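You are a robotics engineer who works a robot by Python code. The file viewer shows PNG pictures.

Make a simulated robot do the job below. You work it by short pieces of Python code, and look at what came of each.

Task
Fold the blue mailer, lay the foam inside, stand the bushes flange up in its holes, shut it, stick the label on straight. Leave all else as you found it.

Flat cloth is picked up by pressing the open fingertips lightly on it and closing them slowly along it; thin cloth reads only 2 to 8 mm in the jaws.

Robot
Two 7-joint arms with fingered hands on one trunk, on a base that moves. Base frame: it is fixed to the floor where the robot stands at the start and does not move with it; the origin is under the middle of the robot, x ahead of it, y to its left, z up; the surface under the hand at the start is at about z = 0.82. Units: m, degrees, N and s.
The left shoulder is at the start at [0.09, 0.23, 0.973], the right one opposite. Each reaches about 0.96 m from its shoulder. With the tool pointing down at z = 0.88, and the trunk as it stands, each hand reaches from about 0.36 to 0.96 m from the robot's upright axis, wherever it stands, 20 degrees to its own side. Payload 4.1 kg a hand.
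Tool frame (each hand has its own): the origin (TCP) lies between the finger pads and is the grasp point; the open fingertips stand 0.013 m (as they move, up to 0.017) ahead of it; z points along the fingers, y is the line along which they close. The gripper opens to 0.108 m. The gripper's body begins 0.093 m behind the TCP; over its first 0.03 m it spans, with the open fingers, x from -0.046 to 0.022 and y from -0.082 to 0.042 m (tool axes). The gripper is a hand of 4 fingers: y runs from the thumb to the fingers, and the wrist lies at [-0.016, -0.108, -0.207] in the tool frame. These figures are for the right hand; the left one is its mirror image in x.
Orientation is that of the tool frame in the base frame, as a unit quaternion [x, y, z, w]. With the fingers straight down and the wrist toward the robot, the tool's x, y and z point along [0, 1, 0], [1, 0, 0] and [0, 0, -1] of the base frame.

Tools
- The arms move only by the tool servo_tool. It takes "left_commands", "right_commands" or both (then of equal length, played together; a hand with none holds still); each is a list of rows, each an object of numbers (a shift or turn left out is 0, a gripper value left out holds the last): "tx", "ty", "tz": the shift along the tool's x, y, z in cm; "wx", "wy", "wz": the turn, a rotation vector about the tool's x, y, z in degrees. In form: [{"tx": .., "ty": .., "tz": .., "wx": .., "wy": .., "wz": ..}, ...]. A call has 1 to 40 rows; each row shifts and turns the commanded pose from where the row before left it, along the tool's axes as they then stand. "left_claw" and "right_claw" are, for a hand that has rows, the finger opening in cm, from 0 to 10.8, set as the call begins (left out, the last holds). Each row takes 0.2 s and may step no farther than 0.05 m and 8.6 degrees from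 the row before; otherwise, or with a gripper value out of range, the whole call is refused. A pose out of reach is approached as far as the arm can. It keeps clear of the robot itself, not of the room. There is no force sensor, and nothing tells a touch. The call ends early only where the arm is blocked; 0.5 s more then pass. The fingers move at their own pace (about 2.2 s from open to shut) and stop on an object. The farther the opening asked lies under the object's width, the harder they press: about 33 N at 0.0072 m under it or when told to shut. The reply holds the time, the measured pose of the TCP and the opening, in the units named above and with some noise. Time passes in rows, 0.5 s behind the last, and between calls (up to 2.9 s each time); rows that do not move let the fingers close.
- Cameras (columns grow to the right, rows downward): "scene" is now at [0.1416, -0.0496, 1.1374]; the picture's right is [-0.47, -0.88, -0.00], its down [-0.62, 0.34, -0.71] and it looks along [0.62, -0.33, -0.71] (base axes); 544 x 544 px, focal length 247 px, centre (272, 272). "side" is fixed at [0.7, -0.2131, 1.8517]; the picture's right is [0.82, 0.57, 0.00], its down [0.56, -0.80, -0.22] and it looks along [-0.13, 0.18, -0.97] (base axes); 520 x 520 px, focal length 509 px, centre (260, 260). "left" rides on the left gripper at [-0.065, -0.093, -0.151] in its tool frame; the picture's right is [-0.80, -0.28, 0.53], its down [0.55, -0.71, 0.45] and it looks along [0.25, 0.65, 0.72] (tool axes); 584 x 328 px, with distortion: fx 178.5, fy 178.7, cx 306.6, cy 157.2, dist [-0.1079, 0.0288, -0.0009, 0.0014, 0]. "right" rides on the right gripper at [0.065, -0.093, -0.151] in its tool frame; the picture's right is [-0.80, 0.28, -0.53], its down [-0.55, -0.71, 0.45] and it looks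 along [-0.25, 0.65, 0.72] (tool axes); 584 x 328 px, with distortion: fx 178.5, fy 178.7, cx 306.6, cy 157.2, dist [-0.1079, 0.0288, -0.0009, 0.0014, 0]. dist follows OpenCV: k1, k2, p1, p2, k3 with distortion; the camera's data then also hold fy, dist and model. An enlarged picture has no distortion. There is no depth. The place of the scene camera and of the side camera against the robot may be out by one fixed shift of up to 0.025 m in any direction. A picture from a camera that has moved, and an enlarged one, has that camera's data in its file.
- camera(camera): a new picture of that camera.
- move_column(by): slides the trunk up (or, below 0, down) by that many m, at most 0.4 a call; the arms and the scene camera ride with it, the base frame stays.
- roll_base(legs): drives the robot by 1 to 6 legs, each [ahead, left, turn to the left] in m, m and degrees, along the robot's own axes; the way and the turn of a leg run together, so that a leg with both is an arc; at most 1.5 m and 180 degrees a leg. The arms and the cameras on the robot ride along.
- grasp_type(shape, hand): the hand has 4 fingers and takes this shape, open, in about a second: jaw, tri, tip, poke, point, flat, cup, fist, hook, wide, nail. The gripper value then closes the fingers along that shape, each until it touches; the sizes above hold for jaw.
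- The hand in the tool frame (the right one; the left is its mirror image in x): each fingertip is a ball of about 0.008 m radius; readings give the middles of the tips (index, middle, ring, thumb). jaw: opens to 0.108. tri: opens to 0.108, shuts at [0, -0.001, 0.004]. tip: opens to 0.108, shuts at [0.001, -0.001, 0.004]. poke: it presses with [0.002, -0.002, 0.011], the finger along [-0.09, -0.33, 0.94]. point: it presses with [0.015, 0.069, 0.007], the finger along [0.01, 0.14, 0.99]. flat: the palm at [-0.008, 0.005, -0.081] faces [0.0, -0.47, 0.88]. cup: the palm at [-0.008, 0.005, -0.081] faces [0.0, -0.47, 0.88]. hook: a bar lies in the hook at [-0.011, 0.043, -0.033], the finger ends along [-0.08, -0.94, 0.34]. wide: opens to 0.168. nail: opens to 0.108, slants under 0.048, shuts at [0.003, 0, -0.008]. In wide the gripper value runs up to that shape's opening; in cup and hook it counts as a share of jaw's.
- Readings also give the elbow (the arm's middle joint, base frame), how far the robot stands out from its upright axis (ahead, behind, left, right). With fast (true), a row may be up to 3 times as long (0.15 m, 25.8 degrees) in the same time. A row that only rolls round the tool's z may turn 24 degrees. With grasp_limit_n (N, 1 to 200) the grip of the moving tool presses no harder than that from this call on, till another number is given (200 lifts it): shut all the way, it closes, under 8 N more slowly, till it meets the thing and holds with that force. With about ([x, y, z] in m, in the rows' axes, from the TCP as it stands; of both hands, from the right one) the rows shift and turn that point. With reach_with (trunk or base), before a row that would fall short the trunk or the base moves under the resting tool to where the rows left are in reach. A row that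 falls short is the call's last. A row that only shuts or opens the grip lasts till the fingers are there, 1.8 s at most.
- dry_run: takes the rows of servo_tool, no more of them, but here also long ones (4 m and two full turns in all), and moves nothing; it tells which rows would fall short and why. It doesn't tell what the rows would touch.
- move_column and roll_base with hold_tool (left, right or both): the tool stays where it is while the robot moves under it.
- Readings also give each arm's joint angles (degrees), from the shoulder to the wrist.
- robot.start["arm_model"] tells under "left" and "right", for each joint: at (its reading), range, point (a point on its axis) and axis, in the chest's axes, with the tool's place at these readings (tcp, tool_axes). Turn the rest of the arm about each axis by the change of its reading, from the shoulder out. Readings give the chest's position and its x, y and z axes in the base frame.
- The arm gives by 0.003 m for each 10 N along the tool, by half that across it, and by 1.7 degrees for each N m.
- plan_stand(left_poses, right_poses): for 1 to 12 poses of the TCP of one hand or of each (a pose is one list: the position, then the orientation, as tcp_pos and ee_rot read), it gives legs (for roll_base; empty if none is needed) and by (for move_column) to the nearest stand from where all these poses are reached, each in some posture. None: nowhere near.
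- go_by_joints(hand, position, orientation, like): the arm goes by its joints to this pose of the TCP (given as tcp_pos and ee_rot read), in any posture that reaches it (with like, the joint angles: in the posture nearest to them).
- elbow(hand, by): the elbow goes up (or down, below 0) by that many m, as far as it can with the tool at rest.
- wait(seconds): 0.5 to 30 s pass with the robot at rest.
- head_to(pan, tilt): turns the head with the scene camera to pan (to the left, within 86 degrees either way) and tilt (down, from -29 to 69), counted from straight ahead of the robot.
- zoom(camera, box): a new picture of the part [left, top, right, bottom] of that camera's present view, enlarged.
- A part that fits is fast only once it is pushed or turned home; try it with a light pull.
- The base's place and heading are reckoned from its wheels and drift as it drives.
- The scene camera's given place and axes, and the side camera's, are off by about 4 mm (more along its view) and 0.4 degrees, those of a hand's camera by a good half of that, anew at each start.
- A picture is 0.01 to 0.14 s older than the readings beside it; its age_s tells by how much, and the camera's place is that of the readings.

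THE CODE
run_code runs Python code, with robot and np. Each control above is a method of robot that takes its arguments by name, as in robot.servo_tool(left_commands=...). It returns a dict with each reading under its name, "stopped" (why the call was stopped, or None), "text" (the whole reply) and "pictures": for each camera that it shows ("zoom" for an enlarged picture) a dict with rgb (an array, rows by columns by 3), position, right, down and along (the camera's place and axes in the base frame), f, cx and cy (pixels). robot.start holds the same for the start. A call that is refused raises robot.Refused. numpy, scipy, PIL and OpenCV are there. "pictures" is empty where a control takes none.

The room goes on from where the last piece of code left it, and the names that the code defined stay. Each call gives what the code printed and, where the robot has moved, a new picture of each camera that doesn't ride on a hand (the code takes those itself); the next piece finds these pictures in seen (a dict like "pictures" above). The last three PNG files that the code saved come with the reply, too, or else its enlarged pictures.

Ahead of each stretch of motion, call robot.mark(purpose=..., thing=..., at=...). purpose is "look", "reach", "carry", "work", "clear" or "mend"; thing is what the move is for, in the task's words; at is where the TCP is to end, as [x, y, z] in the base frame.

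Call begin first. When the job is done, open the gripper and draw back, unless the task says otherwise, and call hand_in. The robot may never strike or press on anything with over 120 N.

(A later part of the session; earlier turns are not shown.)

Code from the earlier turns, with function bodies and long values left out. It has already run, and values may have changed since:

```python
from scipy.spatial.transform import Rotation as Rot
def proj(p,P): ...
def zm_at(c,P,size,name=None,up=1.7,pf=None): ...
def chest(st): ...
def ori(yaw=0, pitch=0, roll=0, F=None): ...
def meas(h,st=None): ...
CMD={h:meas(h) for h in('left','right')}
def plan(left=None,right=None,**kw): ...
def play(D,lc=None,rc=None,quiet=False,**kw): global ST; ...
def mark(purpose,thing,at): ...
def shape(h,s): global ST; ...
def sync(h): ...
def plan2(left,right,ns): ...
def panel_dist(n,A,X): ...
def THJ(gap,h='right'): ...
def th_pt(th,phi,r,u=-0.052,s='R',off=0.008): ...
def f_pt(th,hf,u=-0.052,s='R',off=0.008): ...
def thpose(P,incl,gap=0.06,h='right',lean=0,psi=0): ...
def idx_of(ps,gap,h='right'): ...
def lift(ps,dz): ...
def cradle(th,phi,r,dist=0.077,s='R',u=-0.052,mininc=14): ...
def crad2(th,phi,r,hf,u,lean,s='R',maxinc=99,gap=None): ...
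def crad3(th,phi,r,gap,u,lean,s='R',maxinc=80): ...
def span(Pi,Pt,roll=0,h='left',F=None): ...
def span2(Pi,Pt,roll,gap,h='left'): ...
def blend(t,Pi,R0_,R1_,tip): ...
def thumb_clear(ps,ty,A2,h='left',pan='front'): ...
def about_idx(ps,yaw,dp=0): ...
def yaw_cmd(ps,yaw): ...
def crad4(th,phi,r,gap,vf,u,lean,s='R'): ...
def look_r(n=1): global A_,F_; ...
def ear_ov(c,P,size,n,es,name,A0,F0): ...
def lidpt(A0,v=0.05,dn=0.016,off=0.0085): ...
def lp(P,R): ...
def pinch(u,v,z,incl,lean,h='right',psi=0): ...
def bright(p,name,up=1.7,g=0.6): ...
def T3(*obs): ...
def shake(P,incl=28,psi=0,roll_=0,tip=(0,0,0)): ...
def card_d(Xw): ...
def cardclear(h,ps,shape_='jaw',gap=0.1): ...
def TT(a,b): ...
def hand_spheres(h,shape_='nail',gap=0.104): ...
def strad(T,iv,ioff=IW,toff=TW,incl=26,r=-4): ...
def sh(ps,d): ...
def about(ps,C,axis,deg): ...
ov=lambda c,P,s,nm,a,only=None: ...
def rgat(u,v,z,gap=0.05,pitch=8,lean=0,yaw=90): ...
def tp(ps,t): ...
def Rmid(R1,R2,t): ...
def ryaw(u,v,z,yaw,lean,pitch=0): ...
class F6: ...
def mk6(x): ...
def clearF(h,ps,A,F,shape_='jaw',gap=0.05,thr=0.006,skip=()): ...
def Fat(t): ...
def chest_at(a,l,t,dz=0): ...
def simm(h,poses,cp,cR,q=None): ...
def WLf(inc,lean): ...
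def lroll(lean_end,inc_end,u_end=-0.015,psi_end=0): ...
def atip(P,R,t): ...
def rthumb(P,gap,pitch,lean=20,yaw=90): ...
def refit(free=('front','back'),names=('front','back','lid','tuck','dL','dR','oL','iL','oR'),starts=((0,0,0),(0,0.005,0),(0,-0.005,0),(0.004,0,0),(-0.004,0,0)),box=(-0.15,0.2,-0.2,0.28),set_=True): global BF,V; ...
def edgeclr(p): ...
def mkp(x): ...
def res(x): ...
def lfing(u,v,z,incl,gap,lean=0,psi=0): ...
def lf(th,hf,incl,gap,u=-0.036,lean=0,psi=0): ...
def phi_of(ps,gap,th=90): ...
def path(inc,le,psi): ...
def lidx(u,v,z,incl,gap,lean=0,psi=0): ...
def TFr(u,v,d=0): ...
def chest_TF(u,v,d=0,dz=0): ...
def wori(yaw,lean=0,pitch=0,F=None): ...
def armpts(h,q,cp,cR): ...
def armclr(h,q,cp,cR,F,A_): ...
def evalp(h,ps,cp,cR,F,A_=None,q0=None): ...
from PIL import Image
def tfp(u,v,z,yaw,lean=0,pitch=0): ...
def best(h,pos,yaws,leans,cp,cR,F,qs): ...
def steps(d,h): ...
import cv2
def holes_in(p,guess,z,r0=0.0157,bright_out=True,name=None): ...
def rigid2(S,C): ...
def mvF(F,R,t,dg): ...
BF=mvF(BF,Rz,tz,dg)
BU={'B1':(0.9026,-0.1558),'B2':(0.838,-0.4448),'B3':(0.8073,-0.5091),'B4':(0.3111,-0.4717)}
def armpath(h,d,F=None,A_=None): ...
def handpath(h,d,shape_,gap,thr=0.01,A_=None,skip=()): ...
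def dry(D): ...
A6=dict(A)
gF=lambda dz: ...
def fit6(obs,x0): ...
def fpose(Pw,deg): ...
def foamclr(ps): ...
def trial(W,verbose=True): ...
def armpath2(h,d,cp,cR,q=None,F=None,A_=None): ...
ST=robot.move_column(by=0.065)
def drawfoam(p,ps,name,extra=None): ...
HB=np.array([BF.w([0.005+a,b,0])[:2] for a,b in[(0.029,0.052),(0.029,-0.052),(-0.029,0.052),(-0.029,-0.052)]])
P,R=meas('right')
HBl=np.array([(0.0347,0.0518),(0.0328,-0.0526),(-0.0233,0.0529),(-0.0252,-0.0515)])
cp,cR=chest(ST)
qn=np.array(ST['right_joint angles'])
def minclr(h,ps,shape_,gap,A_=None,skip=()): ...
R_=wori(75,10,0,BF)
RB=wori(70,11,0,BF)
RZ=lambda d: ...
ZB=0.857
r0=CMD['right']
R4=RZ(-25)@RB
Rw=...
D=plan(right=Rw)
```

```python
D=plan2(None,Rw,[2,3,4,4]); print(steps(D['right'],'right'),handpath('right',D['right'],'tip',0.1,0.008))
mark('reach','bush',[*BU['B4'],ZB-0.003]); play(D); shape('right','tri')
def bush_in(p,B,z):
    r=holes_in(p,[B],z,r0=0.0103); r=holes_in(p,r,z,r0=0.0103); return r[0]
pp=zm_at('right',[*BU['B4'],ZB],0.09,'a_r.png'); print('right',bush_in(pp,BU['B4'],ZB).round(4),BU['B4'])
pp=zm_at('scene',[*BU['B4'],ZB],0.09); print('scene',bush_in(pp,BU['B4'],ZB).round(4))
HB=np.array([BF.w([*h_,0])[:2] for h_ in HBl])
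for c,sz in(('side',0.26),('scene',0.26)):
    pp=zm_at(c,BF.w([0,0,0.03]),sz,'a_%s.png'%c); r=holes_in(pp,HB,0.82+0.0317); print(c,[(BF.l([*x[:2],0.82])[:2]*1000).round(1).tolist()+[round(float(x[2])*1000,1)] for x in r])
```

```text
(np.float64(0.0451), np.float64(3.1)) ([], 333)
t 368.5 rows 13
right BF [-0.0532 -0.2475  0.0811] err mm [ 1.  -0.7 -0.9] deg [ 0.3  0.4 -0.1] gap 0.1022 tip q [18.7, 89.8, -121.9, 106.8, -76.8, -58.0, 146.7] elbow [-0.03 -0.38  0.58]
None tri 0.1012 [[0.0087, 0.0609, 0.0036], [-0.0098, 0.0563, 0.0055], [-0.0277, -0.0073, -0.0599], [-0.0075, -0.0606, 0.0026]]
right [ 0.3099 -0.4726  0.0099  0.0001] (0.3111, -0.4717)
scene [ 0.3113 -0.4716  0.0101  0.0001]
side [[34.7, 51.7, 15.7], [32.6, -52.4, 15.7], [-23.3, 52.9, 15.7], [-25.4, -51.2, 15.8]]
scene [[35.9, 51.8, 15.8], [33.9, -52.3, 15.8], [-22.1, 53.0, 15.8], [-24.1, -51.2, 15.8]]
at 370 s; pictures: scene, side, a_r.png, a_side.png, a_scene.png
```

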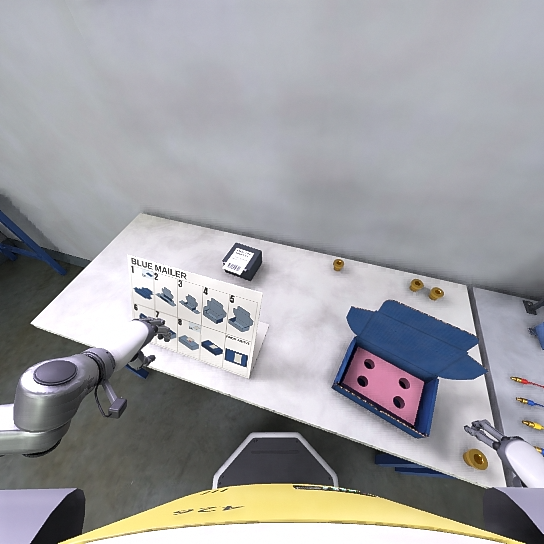

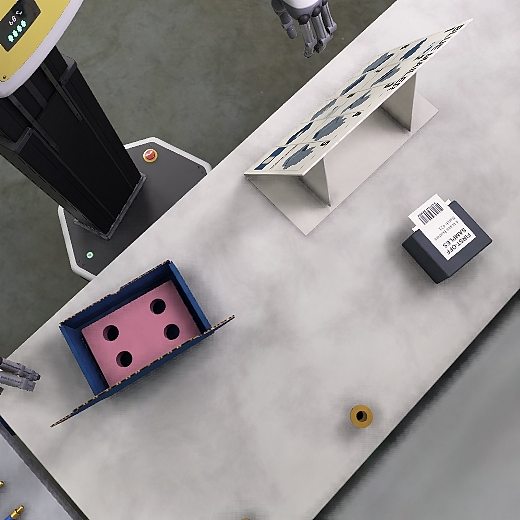

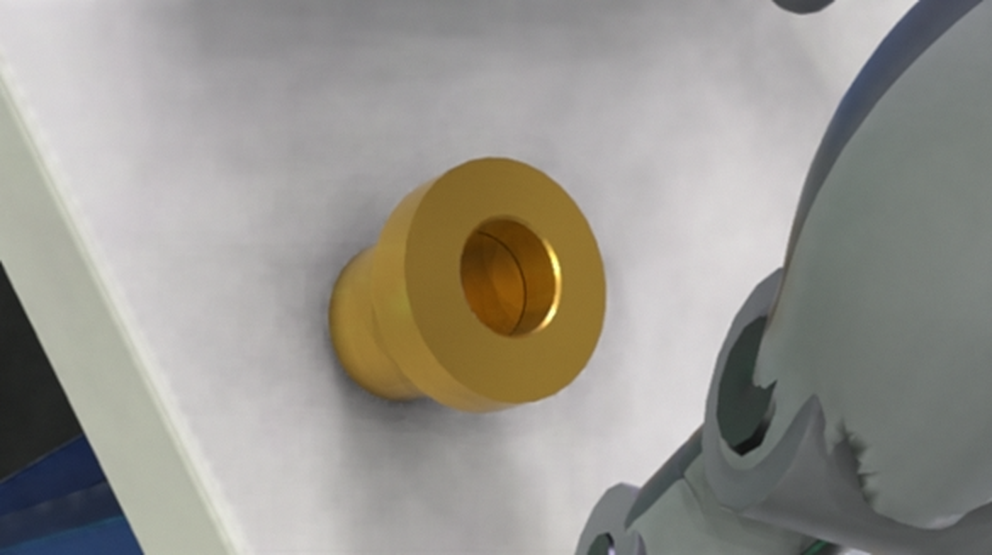

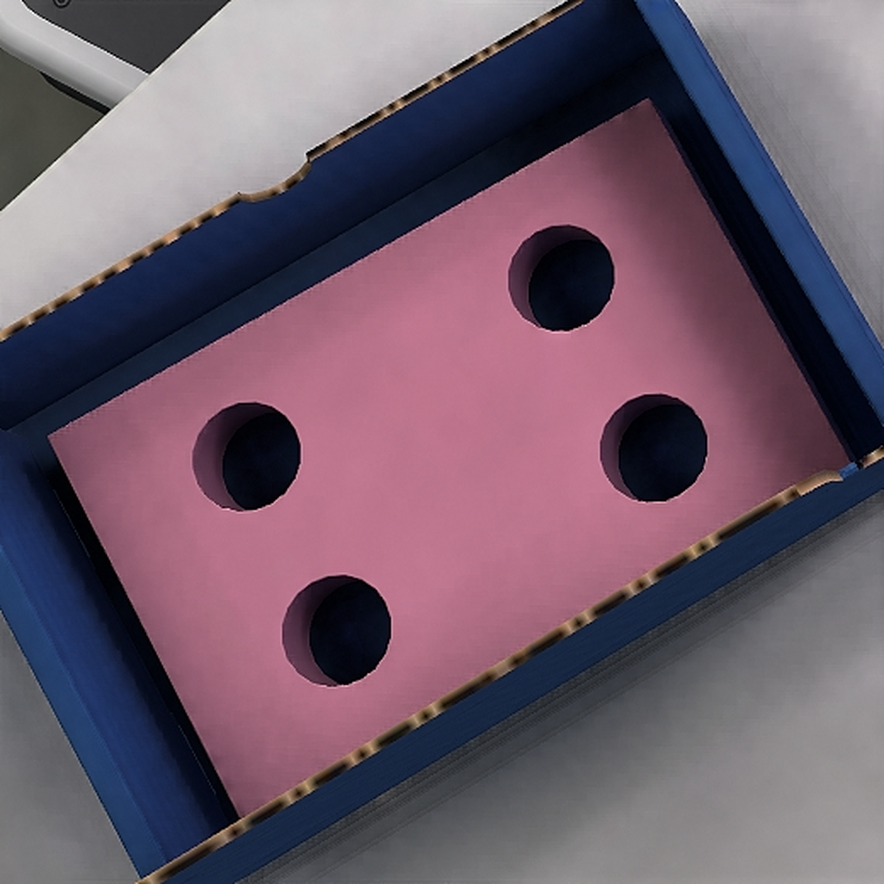

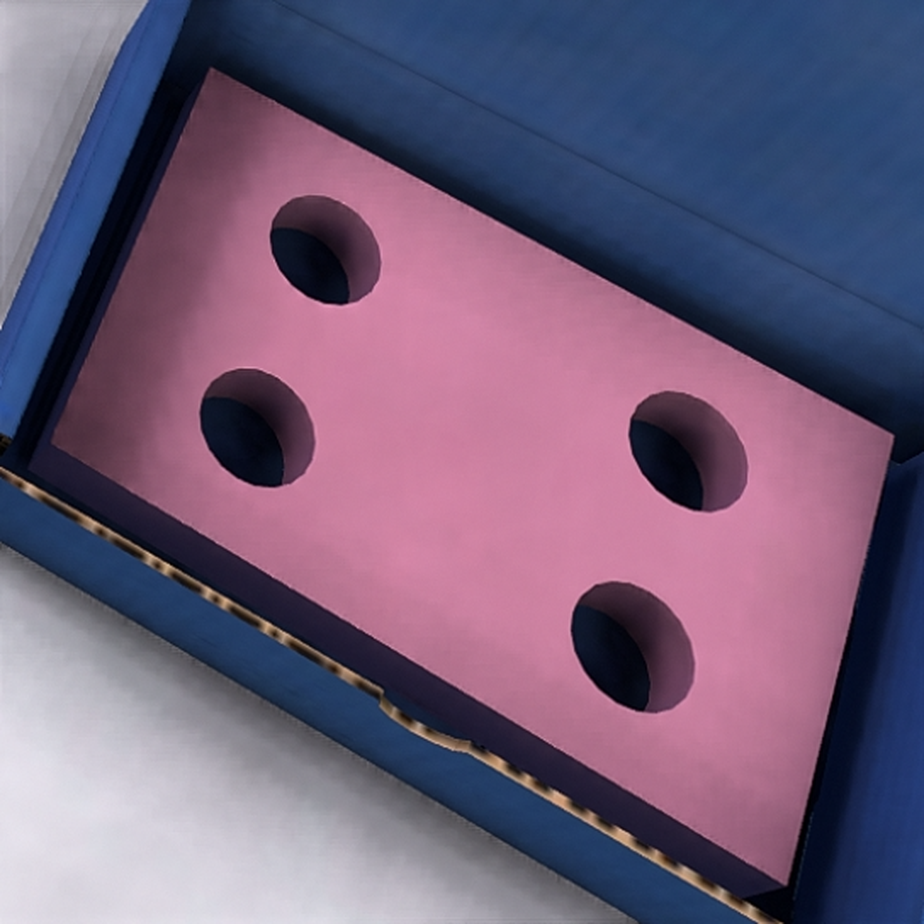

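```python
RB=ori(70,0,-11,BF); G=np.array([-0.0015,0,0.004])
print([minclr('right',(BF.w([*h_,0.04])-RB@G,RB),'tri',0.054) for h_ in HBl])
def bpose(xy,z,psi=0): R=RZ(psi)@RB; return (np.array([xy[0],xy[1],z])-R@G,R)
sync('right'); c4=np.array([0.3105,-0.4722])
D=plan2(None,[bpose(c4,ZB+0.018,-25),bpose(c4,ZB-0.005,-25)],[3,3]); play(D,rc=6.2); print(ST['right_fingertips'])
pp=zm_at('right',[*c4,ZB],0.09,'a_r.png'); r=bush_in(pp,c4,ZB); P,R=meas('right'); print('right',r.round(4),(R.T@(np.array([*r[:2],ZB-0.005])-P)).round(4))
pp=zm_at('scene',[*c4,ZB],0.12,'a_s.png')
print((np.array(ST['right_fingertips'])@R.T+P-[*c4,ZB]).round(4))
```

```text
[('index', 'iL', 6), ('curled', 'lid', 11), ('index', 'iL', 5), ('thumb', 'iR', 14)]
t 371.2 rows 6
right BF [-0.0575 -0.2476  0.035 ] err mm [-1.4 -1.7 -0.6] deg [-0.1 -0.2  0. ] gap 0.0611 tri q [18.5, 83.7, -122.4, 102.7, -70.4, -57.4, 143.4] elbow [-0.02 -0.37  0.54]
[[0.0108, 0.039, 0.0038], [-0.0094, 0.0378, 0.004], [-0.0265, -0.0083, -0.0582], [-0.0042, -0.0375, 0.0029]]
right [ 0.3114 -0.473   0.0099  0.0001] [-0.0025  0.0027  0.0035]
[[ 0.03    0.0245 -0.0077]
 [ 0.0361  0.0055 -0.004 ]
 [-0.0053 -0.0157  0.0602]
 [-0.036  -0.0169 -0.0041]]
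at 371 s; pictures: scene, side, a_r.png, a_s.png
```

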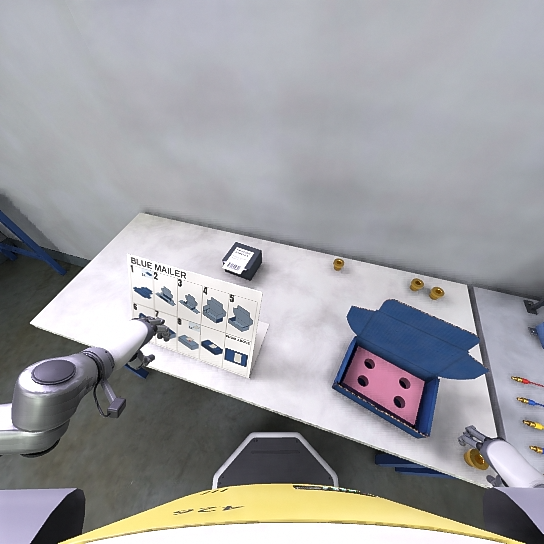

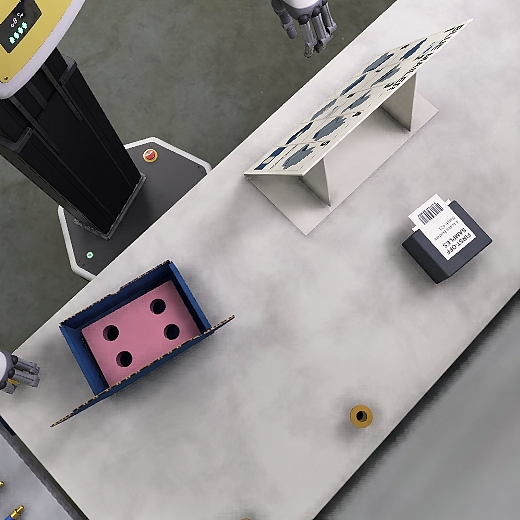

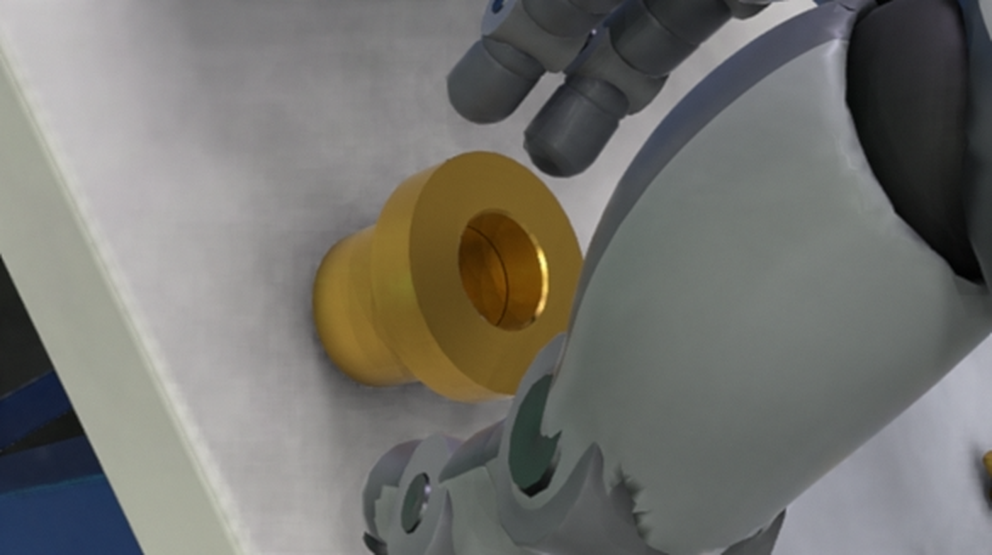

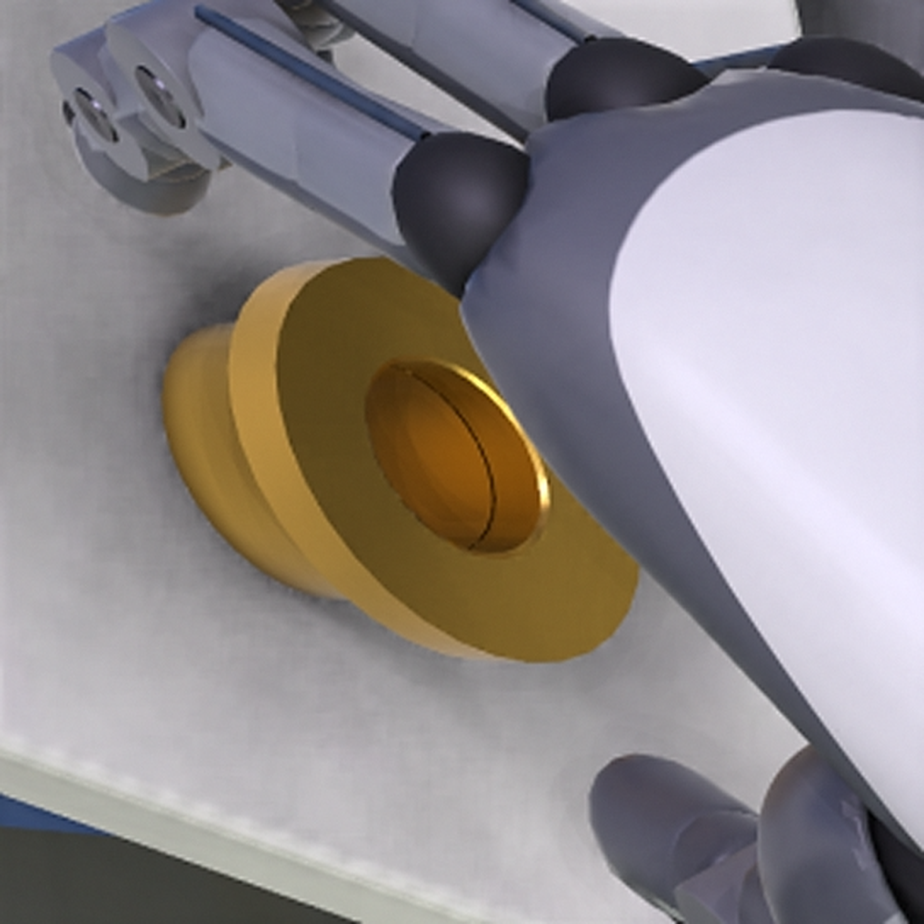

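```python
def grab_bush(corr,limit=15):
    g=(CMD['right'][0]+corr,CMD['right'][1]); play({'right':[g,g,g]},rc=3.2,grasp_limit_n=limit); print(ST['right_fingertips'])
corr=R@np.array([-0.0012,0.0022,0]); corr[2]=0
grab_bush(corr)
pp=zm_at('right',[*c4,ZB],0.09,'a_r.png')
```

```text
t 372.3 rows 3
right BF [-0.0557 -0.2452  0.0357] err mm [-1.9  0.   0.1] deg [ 0.  -0.1  0. ] gap 0.0373 tri q [18.7, 83.9, -122.3, 102.8, -70.3, -57.1, 143.3] elbow [-0.02 -0.37  0.54]
[[0.0102, 0.0247, 0.0035], [-0.0085, 0.025, 0.0039], [-0.0273, -0.0076, -0.0608], [-0.0026, -0.0276, 0.0031]]
at 372 s; pictures: scene, side, a_r.png
```

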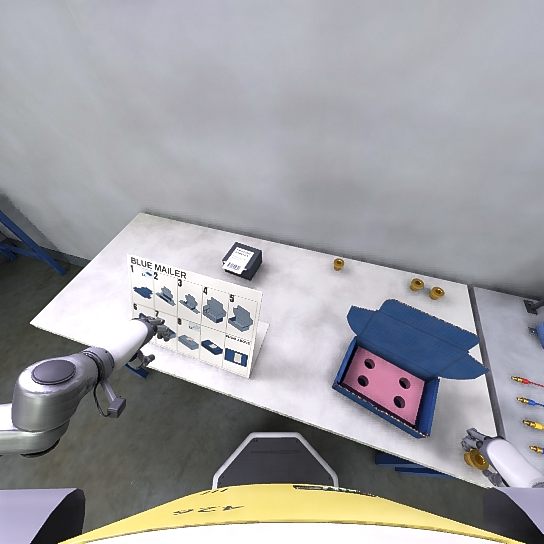

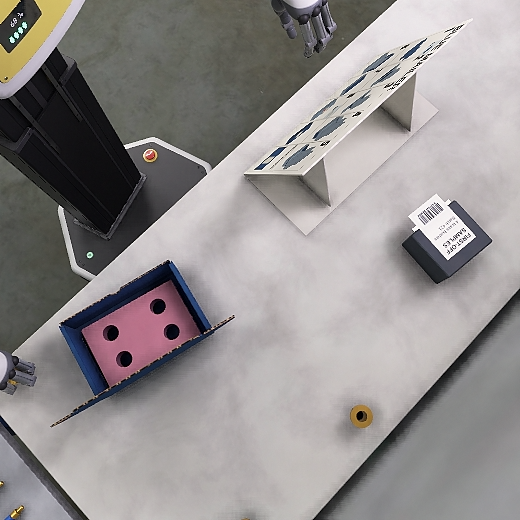

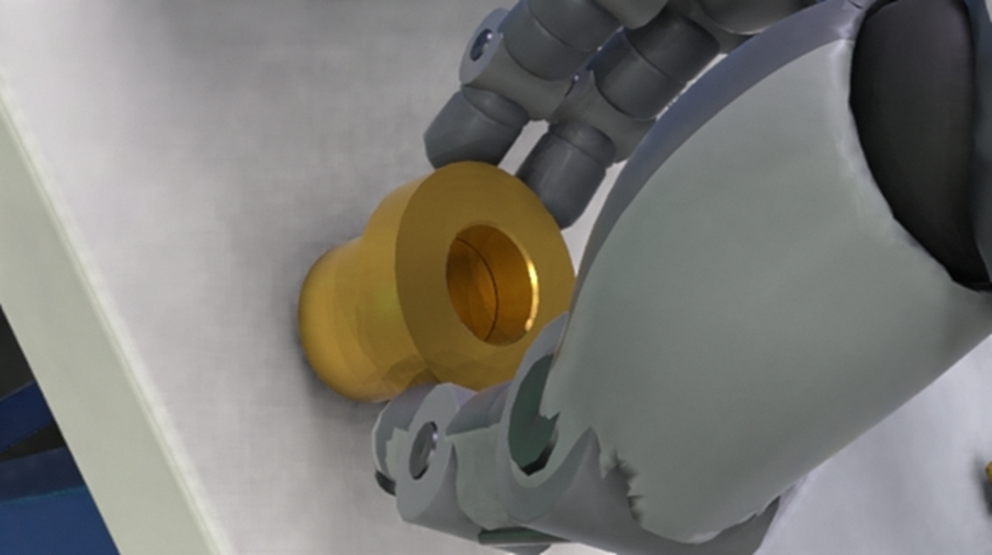

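```python
from PIL import ImageDraw
HB=np.array([BF.w([*h_,0])[:2] for h_ in [(0.0353,0.0518),(0.0333,-0.0524),(-0.0227,0.0529),(-0.0247,-0.0512)]]); ZF=0.82+0.0317
def inhand(pp):
    P,R=meas('right'); g=P+R@G; r=bush_in(pp,g[:2],ZB); return R.T@(np.array([*r[:2],ZB])-P)
BT=inhand(pp); print('top centre in tool',BT.round(4))
def tpose(xy,ztop,psi=0): R=RZ(psi)@RB; return (np.array([xy[0],xy[1],ztop])-R@BT,R)
def drawbush(p,top,hole,name):
    im=Image.fromarray(p['rgb']).resize((int(p['rgb'].shape[1]*1.7),int(p['rgb'].shape[0]*1.7)),Image.LANCZOS); dr=ImageDraw.Draw(im); an=np.linspace(0,2*np.pi,41)
    for c,r_,col in[(top,0.0215,(0,255,0)),(top,0.0103,(0,255,0)),(top-[0,0,0.034],0.0145,(0,255,255))]+([(hole,0.0157,(255,255,0))] if hole is not None else []):
        uv=proj(p,np.stack([c[0]+r_*np.cos(an),c[1]+r_*np.sin(an),np.full(41,c[2])],1))*1.7; dr.line([tuple(x) for x in uv],fill=col)
    im.save(name)
def check(k):
    P,R=meas('right'); top=P+R@BT; out={}
    for c in('right','scene'):
        pp=zm_at(c,[*HB[k],0.87],0.11); b=bush_in(pp,top[:2],top[2]); pw=zm_at(c,BF.w([0.005,0,0.03]),0.2); h=holes_in(pw,HB,ZF); h=holes_in(pw,h,ZF)
        print(c,'bore-model',((b[:2]-top[:2])*1000).round(1),b[2:].round(4),'holes-model',[(((h[i,:2]-HB[i])*1000).round(1).tolist(),round(float(h[i,2])*1000,1)) for i in range(4)])
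        drawbush(pp,top,np.array([*HB[k],ZF]),'a_%s.png'%c); out[c]=(b,h)
    print('model top-hole',((top[:2]-HB[k])*1000).round(1),'top z',round(top[2]-0.82,4)); return out
sync('right'); g0=CMD['right']; k=1; hb=BF.l([*HB[k],0.82])
Rw=[lift(g0,0.03),tpose(BF.w([-0.04,-0.2,0])[:2],0.82+0.125,-20),tpose(BF.w([0.005,-0.1,0])[:2],0.82+0.135,-6),tpose(BF.w([hb[0]-0.004,hb[1]-0.003,0])[:2],0.82+0.108,0),tpose(HB[k],0.82+0.079)]
D=plan2(None,Rw,[2,3,4,3,2]); print(armpath('right',D['right']),handpath('right',D['right'],'tri',0.04,0.01),dry(D))
def bushclr(ps):
    top=ps[0]+ps[1]@BT; X=BF.l(np.array([top-[0,0,z] for z in(0.005,0.015,0.025)])); rr=np.array([0.0225,0.016,0.019]); return round(min((panel_dist(n,A6,X)-rr).min() for n in('lid','tuck','dL','dR','front','back','oL','iL','oR','iR','sL','sR'))*1000)
print([bushclr(p_) for p_ in D['right']])
```

```text
top centre in tool [-0.0027 -0.0034 -0.0008]
{'card': 431, 'lid': 45, 'margin': (21, 4), 'err': np.float64(0.0), 'q': [40.0, 81.0, -117.0, 113.0, -57.0, -33.0, 114.0], 'steps': (np.float64(0.0309), np.float64(3.5)), 'n': 14} ([], 377) every row is in reach
[103, 103, 95, 80, 62, 43, 24, 16, 19, 26, 34, 29, 25, 23]
at 372 s; pictures: scene, side
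```

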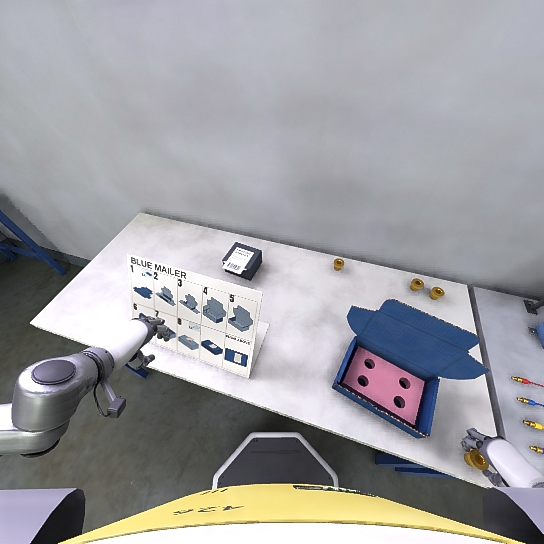

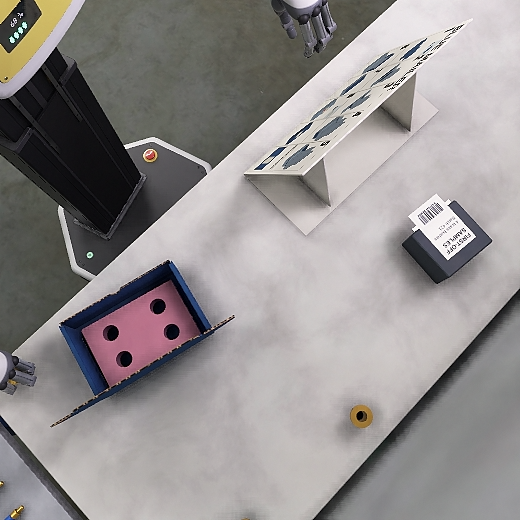

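```python
mark('carry','bush',tpose(HB[k],0.82+0.045)[0]); play(D); print(ST['right_fingertips']); o=check(k)
```

```text
t 375.6 rows 14
right BF [ 0.0327 -0.0521  0.078 ] err mm [ 0.6 -3.8  0.3] deg [-0.   0.2 -0.2] gap 0.0338 tri q [35.8, 82.3, -112.6, 112.9, -57.2, -31.7, 112.9] elbow [ 0.02 -0.33  0.56]
[[0.0089, 0.0238, 0.0039], [-0.0103, 0.0237, 0.0044], [-0.0278, -0.0039, -0.0719], [-0.0019, -0.0266, 0.0034]]
right bore-model [-10.9   0.8] [0.011  0.0005] holes-model [([0.2, -0.7], 15.7), ([0.5, -1.8], 16.4), ([-0.3, -0.7], 15.8), ([-0.8, -1.4], 15.7)]
scene bore-model [1.6 5.4] [0.0097 0.0002] holes-model [([0.5, -0.3], 15.8), ([0.6, -0.4], 16.0), ([0.5, -0.1], 15.8), ([0.4, -0.2], 15.8)]
model top-hole [-1.  -3.7] top z 0.0793
at 376 s; pictures: scene, side, a_right.png, a_scene.png
```

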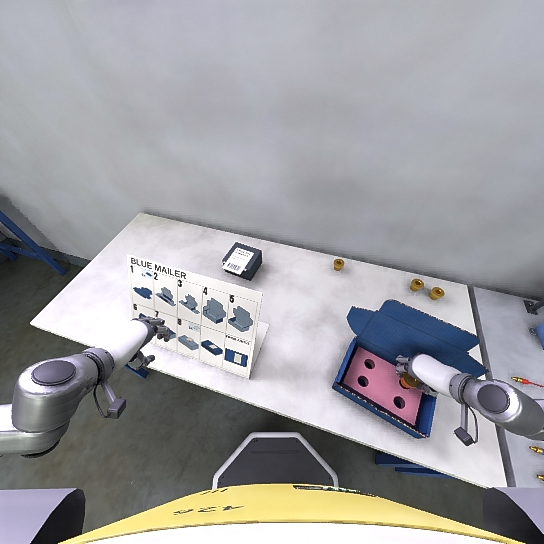

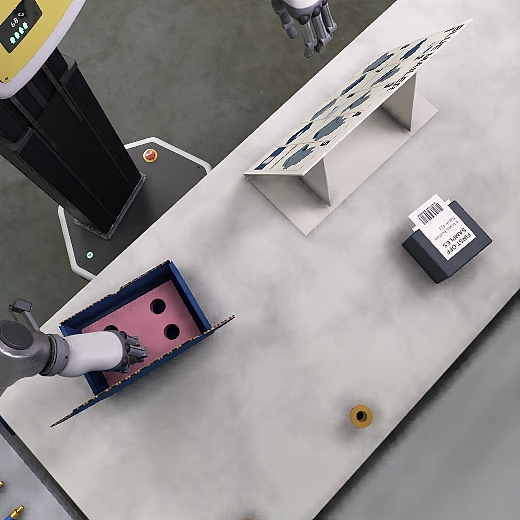

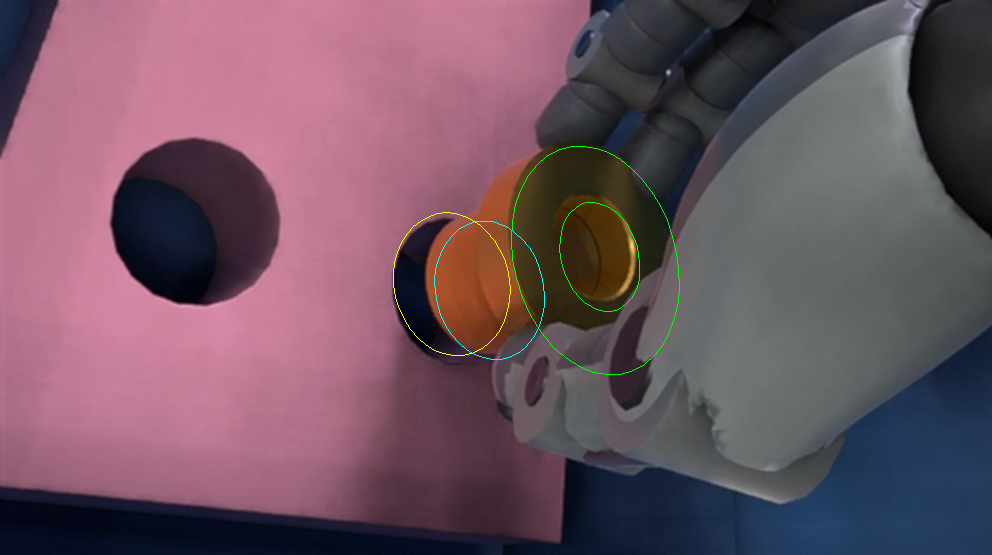

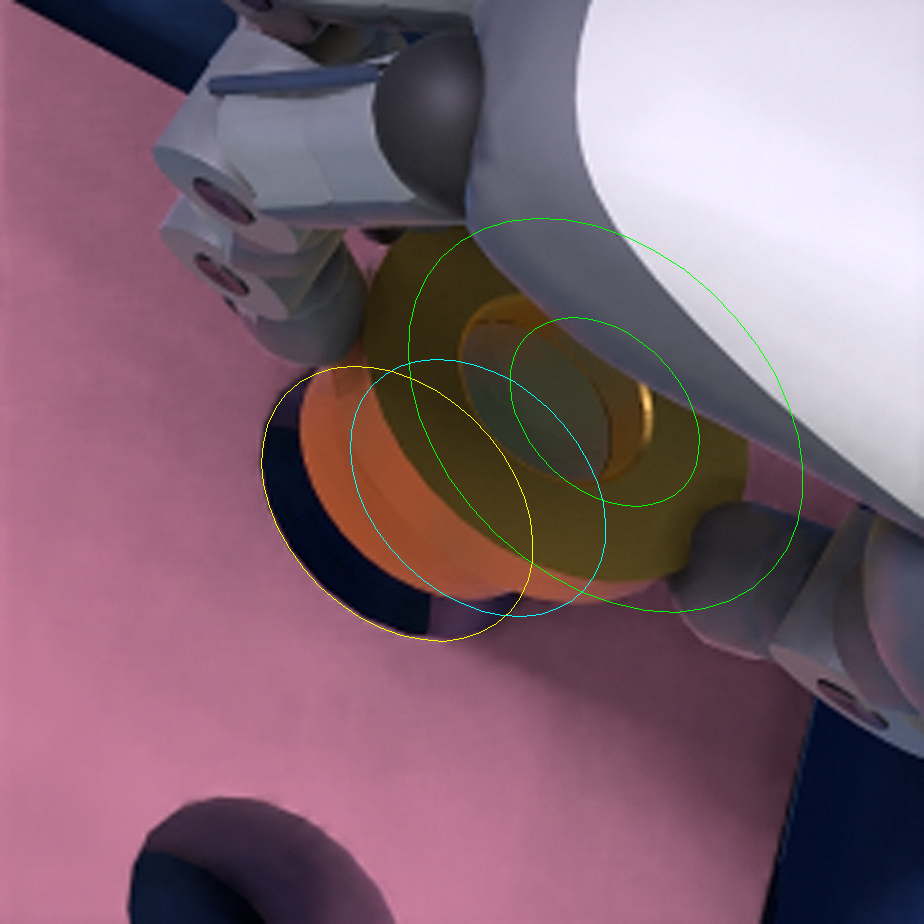

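```python
def relbush(k,guess_tool=None,ref=None,draw=True):
    """bore centre from hand + scene camera, each camera shifted so that it sees the holes at HB"""
    P,R=meas('right'); top=P+R@(BT if guess_tool is None else guess_tool); rays=[]; pics={}
    for c in('right','scene'):
        pw=zm_at(c,BF.w([0.005,0,0.03]),0.2); h=holes_in(pw,HB,ZF); h=holes_in(pw,h,ZF); ok=[i for i in (ref or range(4)) if abs(h[i,2]-0.0158)<0.0005 and h[i,3]<0.00025 and np.linalg.norm(h[i,:2]-HB[i])<0.006]
        off=np.mean([h[i,:2]-HB[i] for i in ok],0); pp=zm_at(c,top-[0,0,0.015],0.1); pp=dict(pp); pp['position']=pp['position']-[*off,0]; pics[c]=pp; print(c,'holes',ok,(off*1000).round(1))
    return pics,top
def ringscore(pp,C,r_,n=None,arc=None):
    from scipy.ndimage import map_coordinates
    if '_g' not in pp:
        g=cv2.GaussianBlur(pp['rgb'].astype(np.float32),(0,0),1.3); gx=cv2.Sobel(g,cv2.CV_32F,1,0); gy=cv2.Sobel(g,cv2.CV_32F,0,1); pp['_g']=(gx,gy)
    gx,gy=pp['_g']; an=np.linspace(0,2*np.pi,72,endpoint=False); uv=proj(pp,np.stack([C[0]+r_*np.cos(an),C[1]+r_*np.sin(an),np.full(72,C[2])],1)); t=np.roll(uv,-1,0)-np.roll(uv,1,0); nn=np.stack([t[:,1],-t[:,0]],1); nn/=np.linalg.norm(nn,axis=1)[:,None]
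    xy=[uv[:,1]-0.5,uv[:,0]-0.5]; s=np.sqrt(sum((map_coordinates(gx[...,i],xy,order=1)*nn[:,0]+map_coordinates(gy[...,i],xy,order=1)*nn[:,1])**2 for i in range(3)))
    return np.minimum(s,30).mean()
def findtop(pp,top,rng=0.007):
    best=None
    for st,rg in((0.0005,rng),(0.00015,0.0006)):
        c0=top if best is None else best[1]; g=np.arange(-rg,rg+1e-9,st)
        best=max(((ringscore(pp,c0+[a,b,0],0.0215)+ringscore(pp,c0+[a,b,0],0.0103),c0+[a,b,0]) for a in g for b in g),key=lambda x:x[0])
    return best
def locate(k,ref=None):
    pics,top=relbush(k,ref=ref); Aq=[];bq=[]
    for c,pp in pics.items():
        s,C=findtop(pp,top); d=C-pp['position']; d/=np.linalg.norm(d); M=np.eye(3)-np.outer(d,d); Aq.append(M); bq.append(M@C); print(c,round(s,1),'top-hole',((C[:2]-HB[k])*1000).round(1))
    X=np.linalg.solve(sum(Aq),sum(bq)); print('tri top-hole',((X[:2]-HB[k])*1000).round(1),'z',round(X[2]-0.82,4),'model z',round(top[2]-0.82,4),'res',[round(np.linalg.norm(M@X-b)*1000,1) for M,b in zip(Aq,bq)])
    for c,pp in pics.items(): drawbush(pp,X,np.array([*HB[k],ZF]),'a_%s.png'%c)
    return X
X=locate(k)
```

```text
right holes [2, 3] [-0.5 -1. ]
scene holes [0, 1, 2, 3] [ 0.5 -0.3]
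right 50.3 top-hole [-1.1 -1. ]
scene 46.1 top-hole [0.7 1.8]
tri top-hole [ 2.2 -0.5] z 0.0754 model z 0.0793 res [np.float64(0.5), np.float64(0.5)]
at 376 s; pictures: a_right.png, a_scene.png
```

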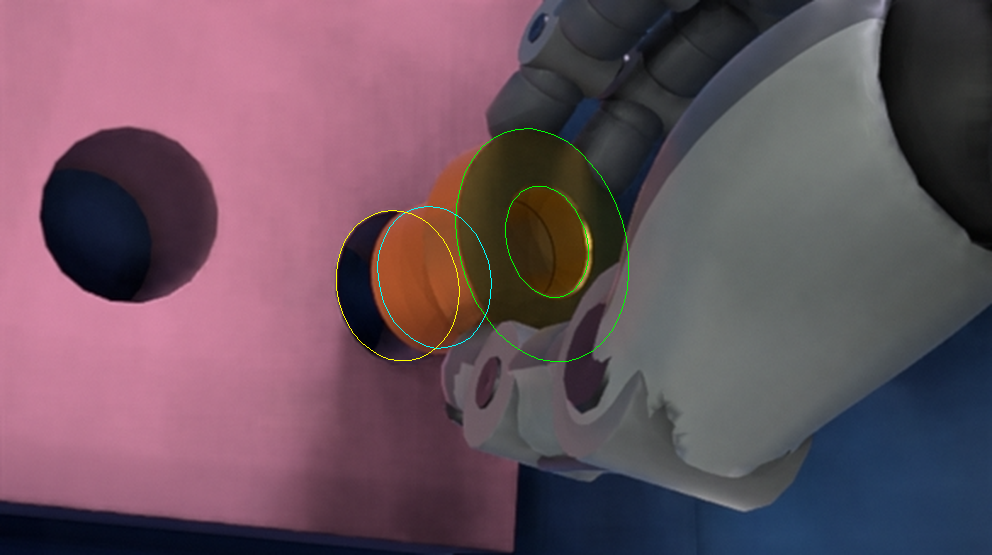

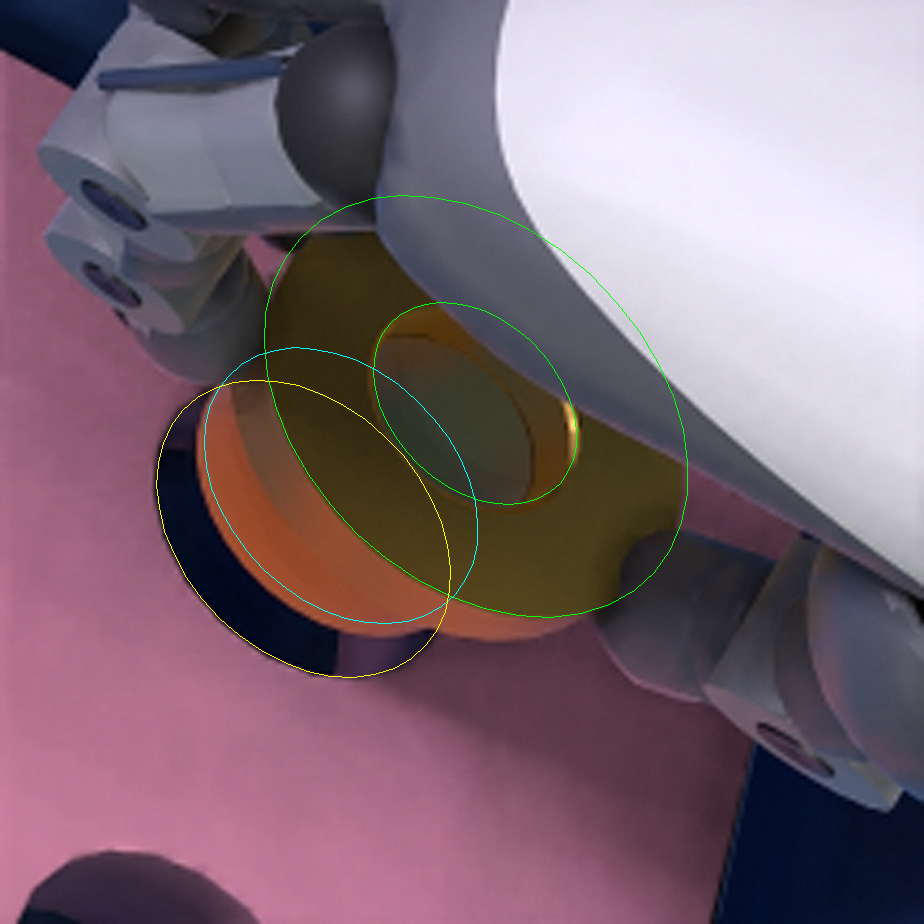

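```python
P,R=meas('right'); BT=R.T@(X-P); print(BT.round(4))
c=CMD['right']; dxy=np.array([-0.0012,0.0003,0])
D=plan2(None,[(c[0]+dxy+[0,0,-0.005],c[1]),(c[0]+dxy+[0,0,-0.0312],c[1])],[1,4]); play(D); print(ST['right_fingertips'])
X=locate(k)
```

```text
[-0.0022  0.0011  0.003 ]
t 377.1 rows 5
right BF [ 0.0309 -0.049   0.0476] err mm [-0.  -0.4  1.1] deg [-0.1  0.  -0. ] gap 0.0352 tri q [33.1, 78.5, -110.8, 107.9, -59.2, -31.9, 115.3] elbow [ 0.03 -0.32  0.53]
[[0.0103, 0.0229, 0.0043], [-0.0103, 0.0237, 0.0044], [-0.0278, -0.0039, -0.0719], [-0.0013, -0.0277, 0.003]]
right holes [2, 3] [-1.1 -0.2]
scene holes [0, 2, 3] [0.7 0.8]
right 51.6 top-hole [2.7 1.2]
scene 42.7 top-hole [ 1.6 -0.6]
tri top-hole [0.7 0.8] z 0.0474 model z 0.045 res [np.float64(0.3), np.float64(0.3)]
at 377 s; pictures: scene, side, a_right.png, a_scene.png
```

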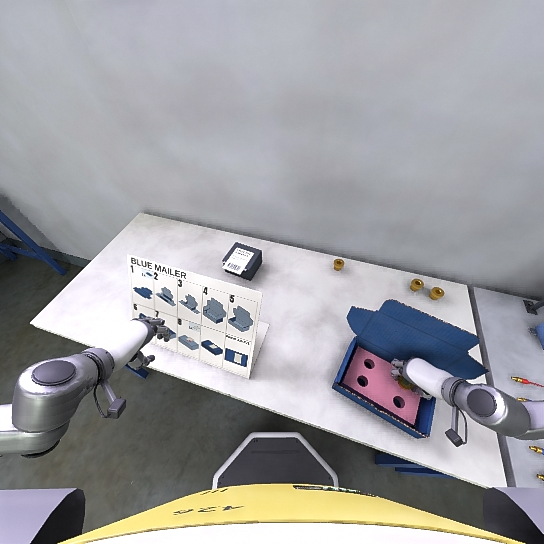

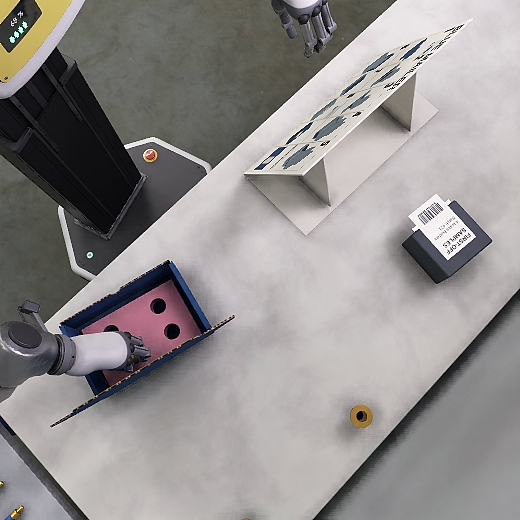

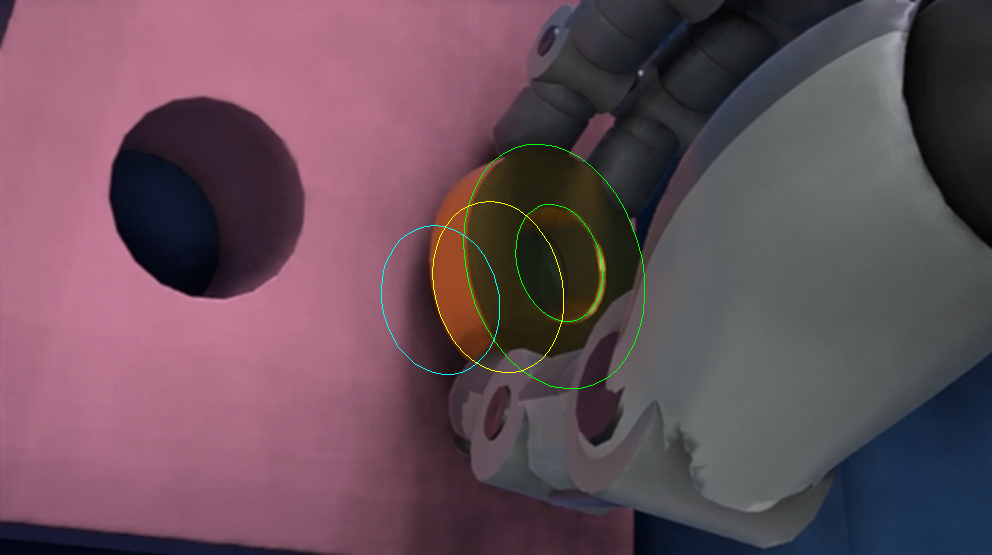

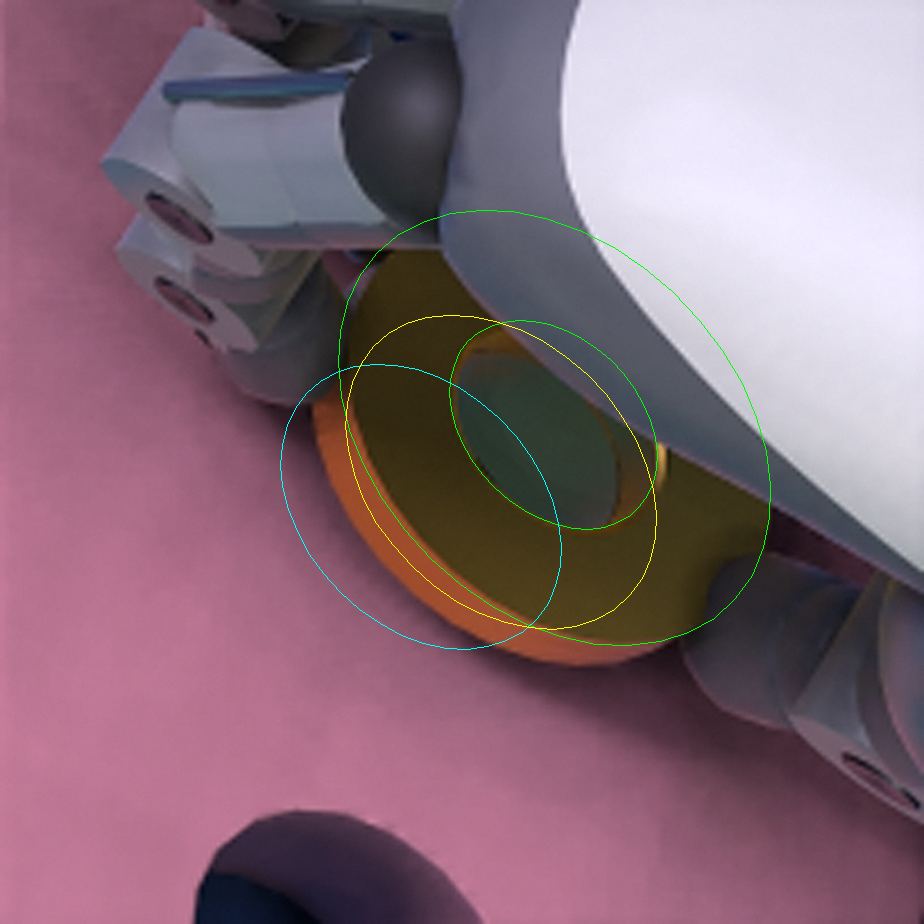

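```python
mark('clear','bush',CMD['right'][0]+[0,0,0.08])
play({'right':[CMD['right']]},rc=5.3)
pp=zm_at('right',[*HB[k],0.86],0.1,'a_right.png'); pp=zm_at('scene',[*HB[k],0.86],0.1,'a_scene.png')
for nm in('B1','B2','B3'):
    pp=zm_at('scene',[*BU[nm],ZB],0.09); print(nm,BF.l([*BU[nm],ZB]).round(3),bush_in(pp,BU[nm],ZB).round(4),BU[nm])
def W(u,v,z,psi): return bpose(BF.w([u,v,0])[:2],0.82+z,psi)
r0=CMD['right']
Rw=[lift(r0,0.03),W(0.018,-0.065,0.112,-2),W(0.0,-0.17,0.13,-8),W(0.07,-0.265,0.16,-18),W(0.22,-0.235,0.19,-32),W(0.37,-0.115,0.135,-43),bpose(BU['B3'],ZB+0.03,-45)]
D=plan(right=Rw,step=0.036); print(armpath('right',D['right']),handpath('right',D['right'],'tri',0.058,0.02),dry(D))
```

```text
t 378.8 rows 1
right BF [ 0.0308 -0.0491  0.0474] err mm [-0.1 -0.6  0.9] deg [-0.   0.2 -0.2] gap 0.0553 tri q [33.1, 78.6, -110.8, 107.9, -59.2, -31.8, 115.3] elbow [ 0.03 -0.32  0.53]
B1 [0.36  0.28  0.037] [ 0.9028 -0.1557  0.01    0.0001] (0.9026, -0.1558)
B2 [ 0.417 -0.01   0.037] [ 0.8383 -0.4447  0.01    0.0001] (0.838, -0.4448)
B3 [ 0.415 -0.082  0.037] [ 0.8075 -0.509   0.01    0.0001] (0.8073, -0.5091)
{'card': 430, 'lid': 45, 'margin': (2, 7), 'err': np.float64(1.4), 'q': [55.0, 63.0, -118.0, 55.0, -20.0, -5.0, 138.0], 'steps': (np.float64(0.042), np.float64(3.2)), 'n': 22} ([(0, [('middle', 'back', 17), ('middle', 'lid', 18), ('thumb', 'iR', 18), ('curled', 'lid', 13), ('palm', 'lid', 20)])], 375) every row is in reach
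at 379 s; pictures: scene, side, a_right.png, a_scene.png
```

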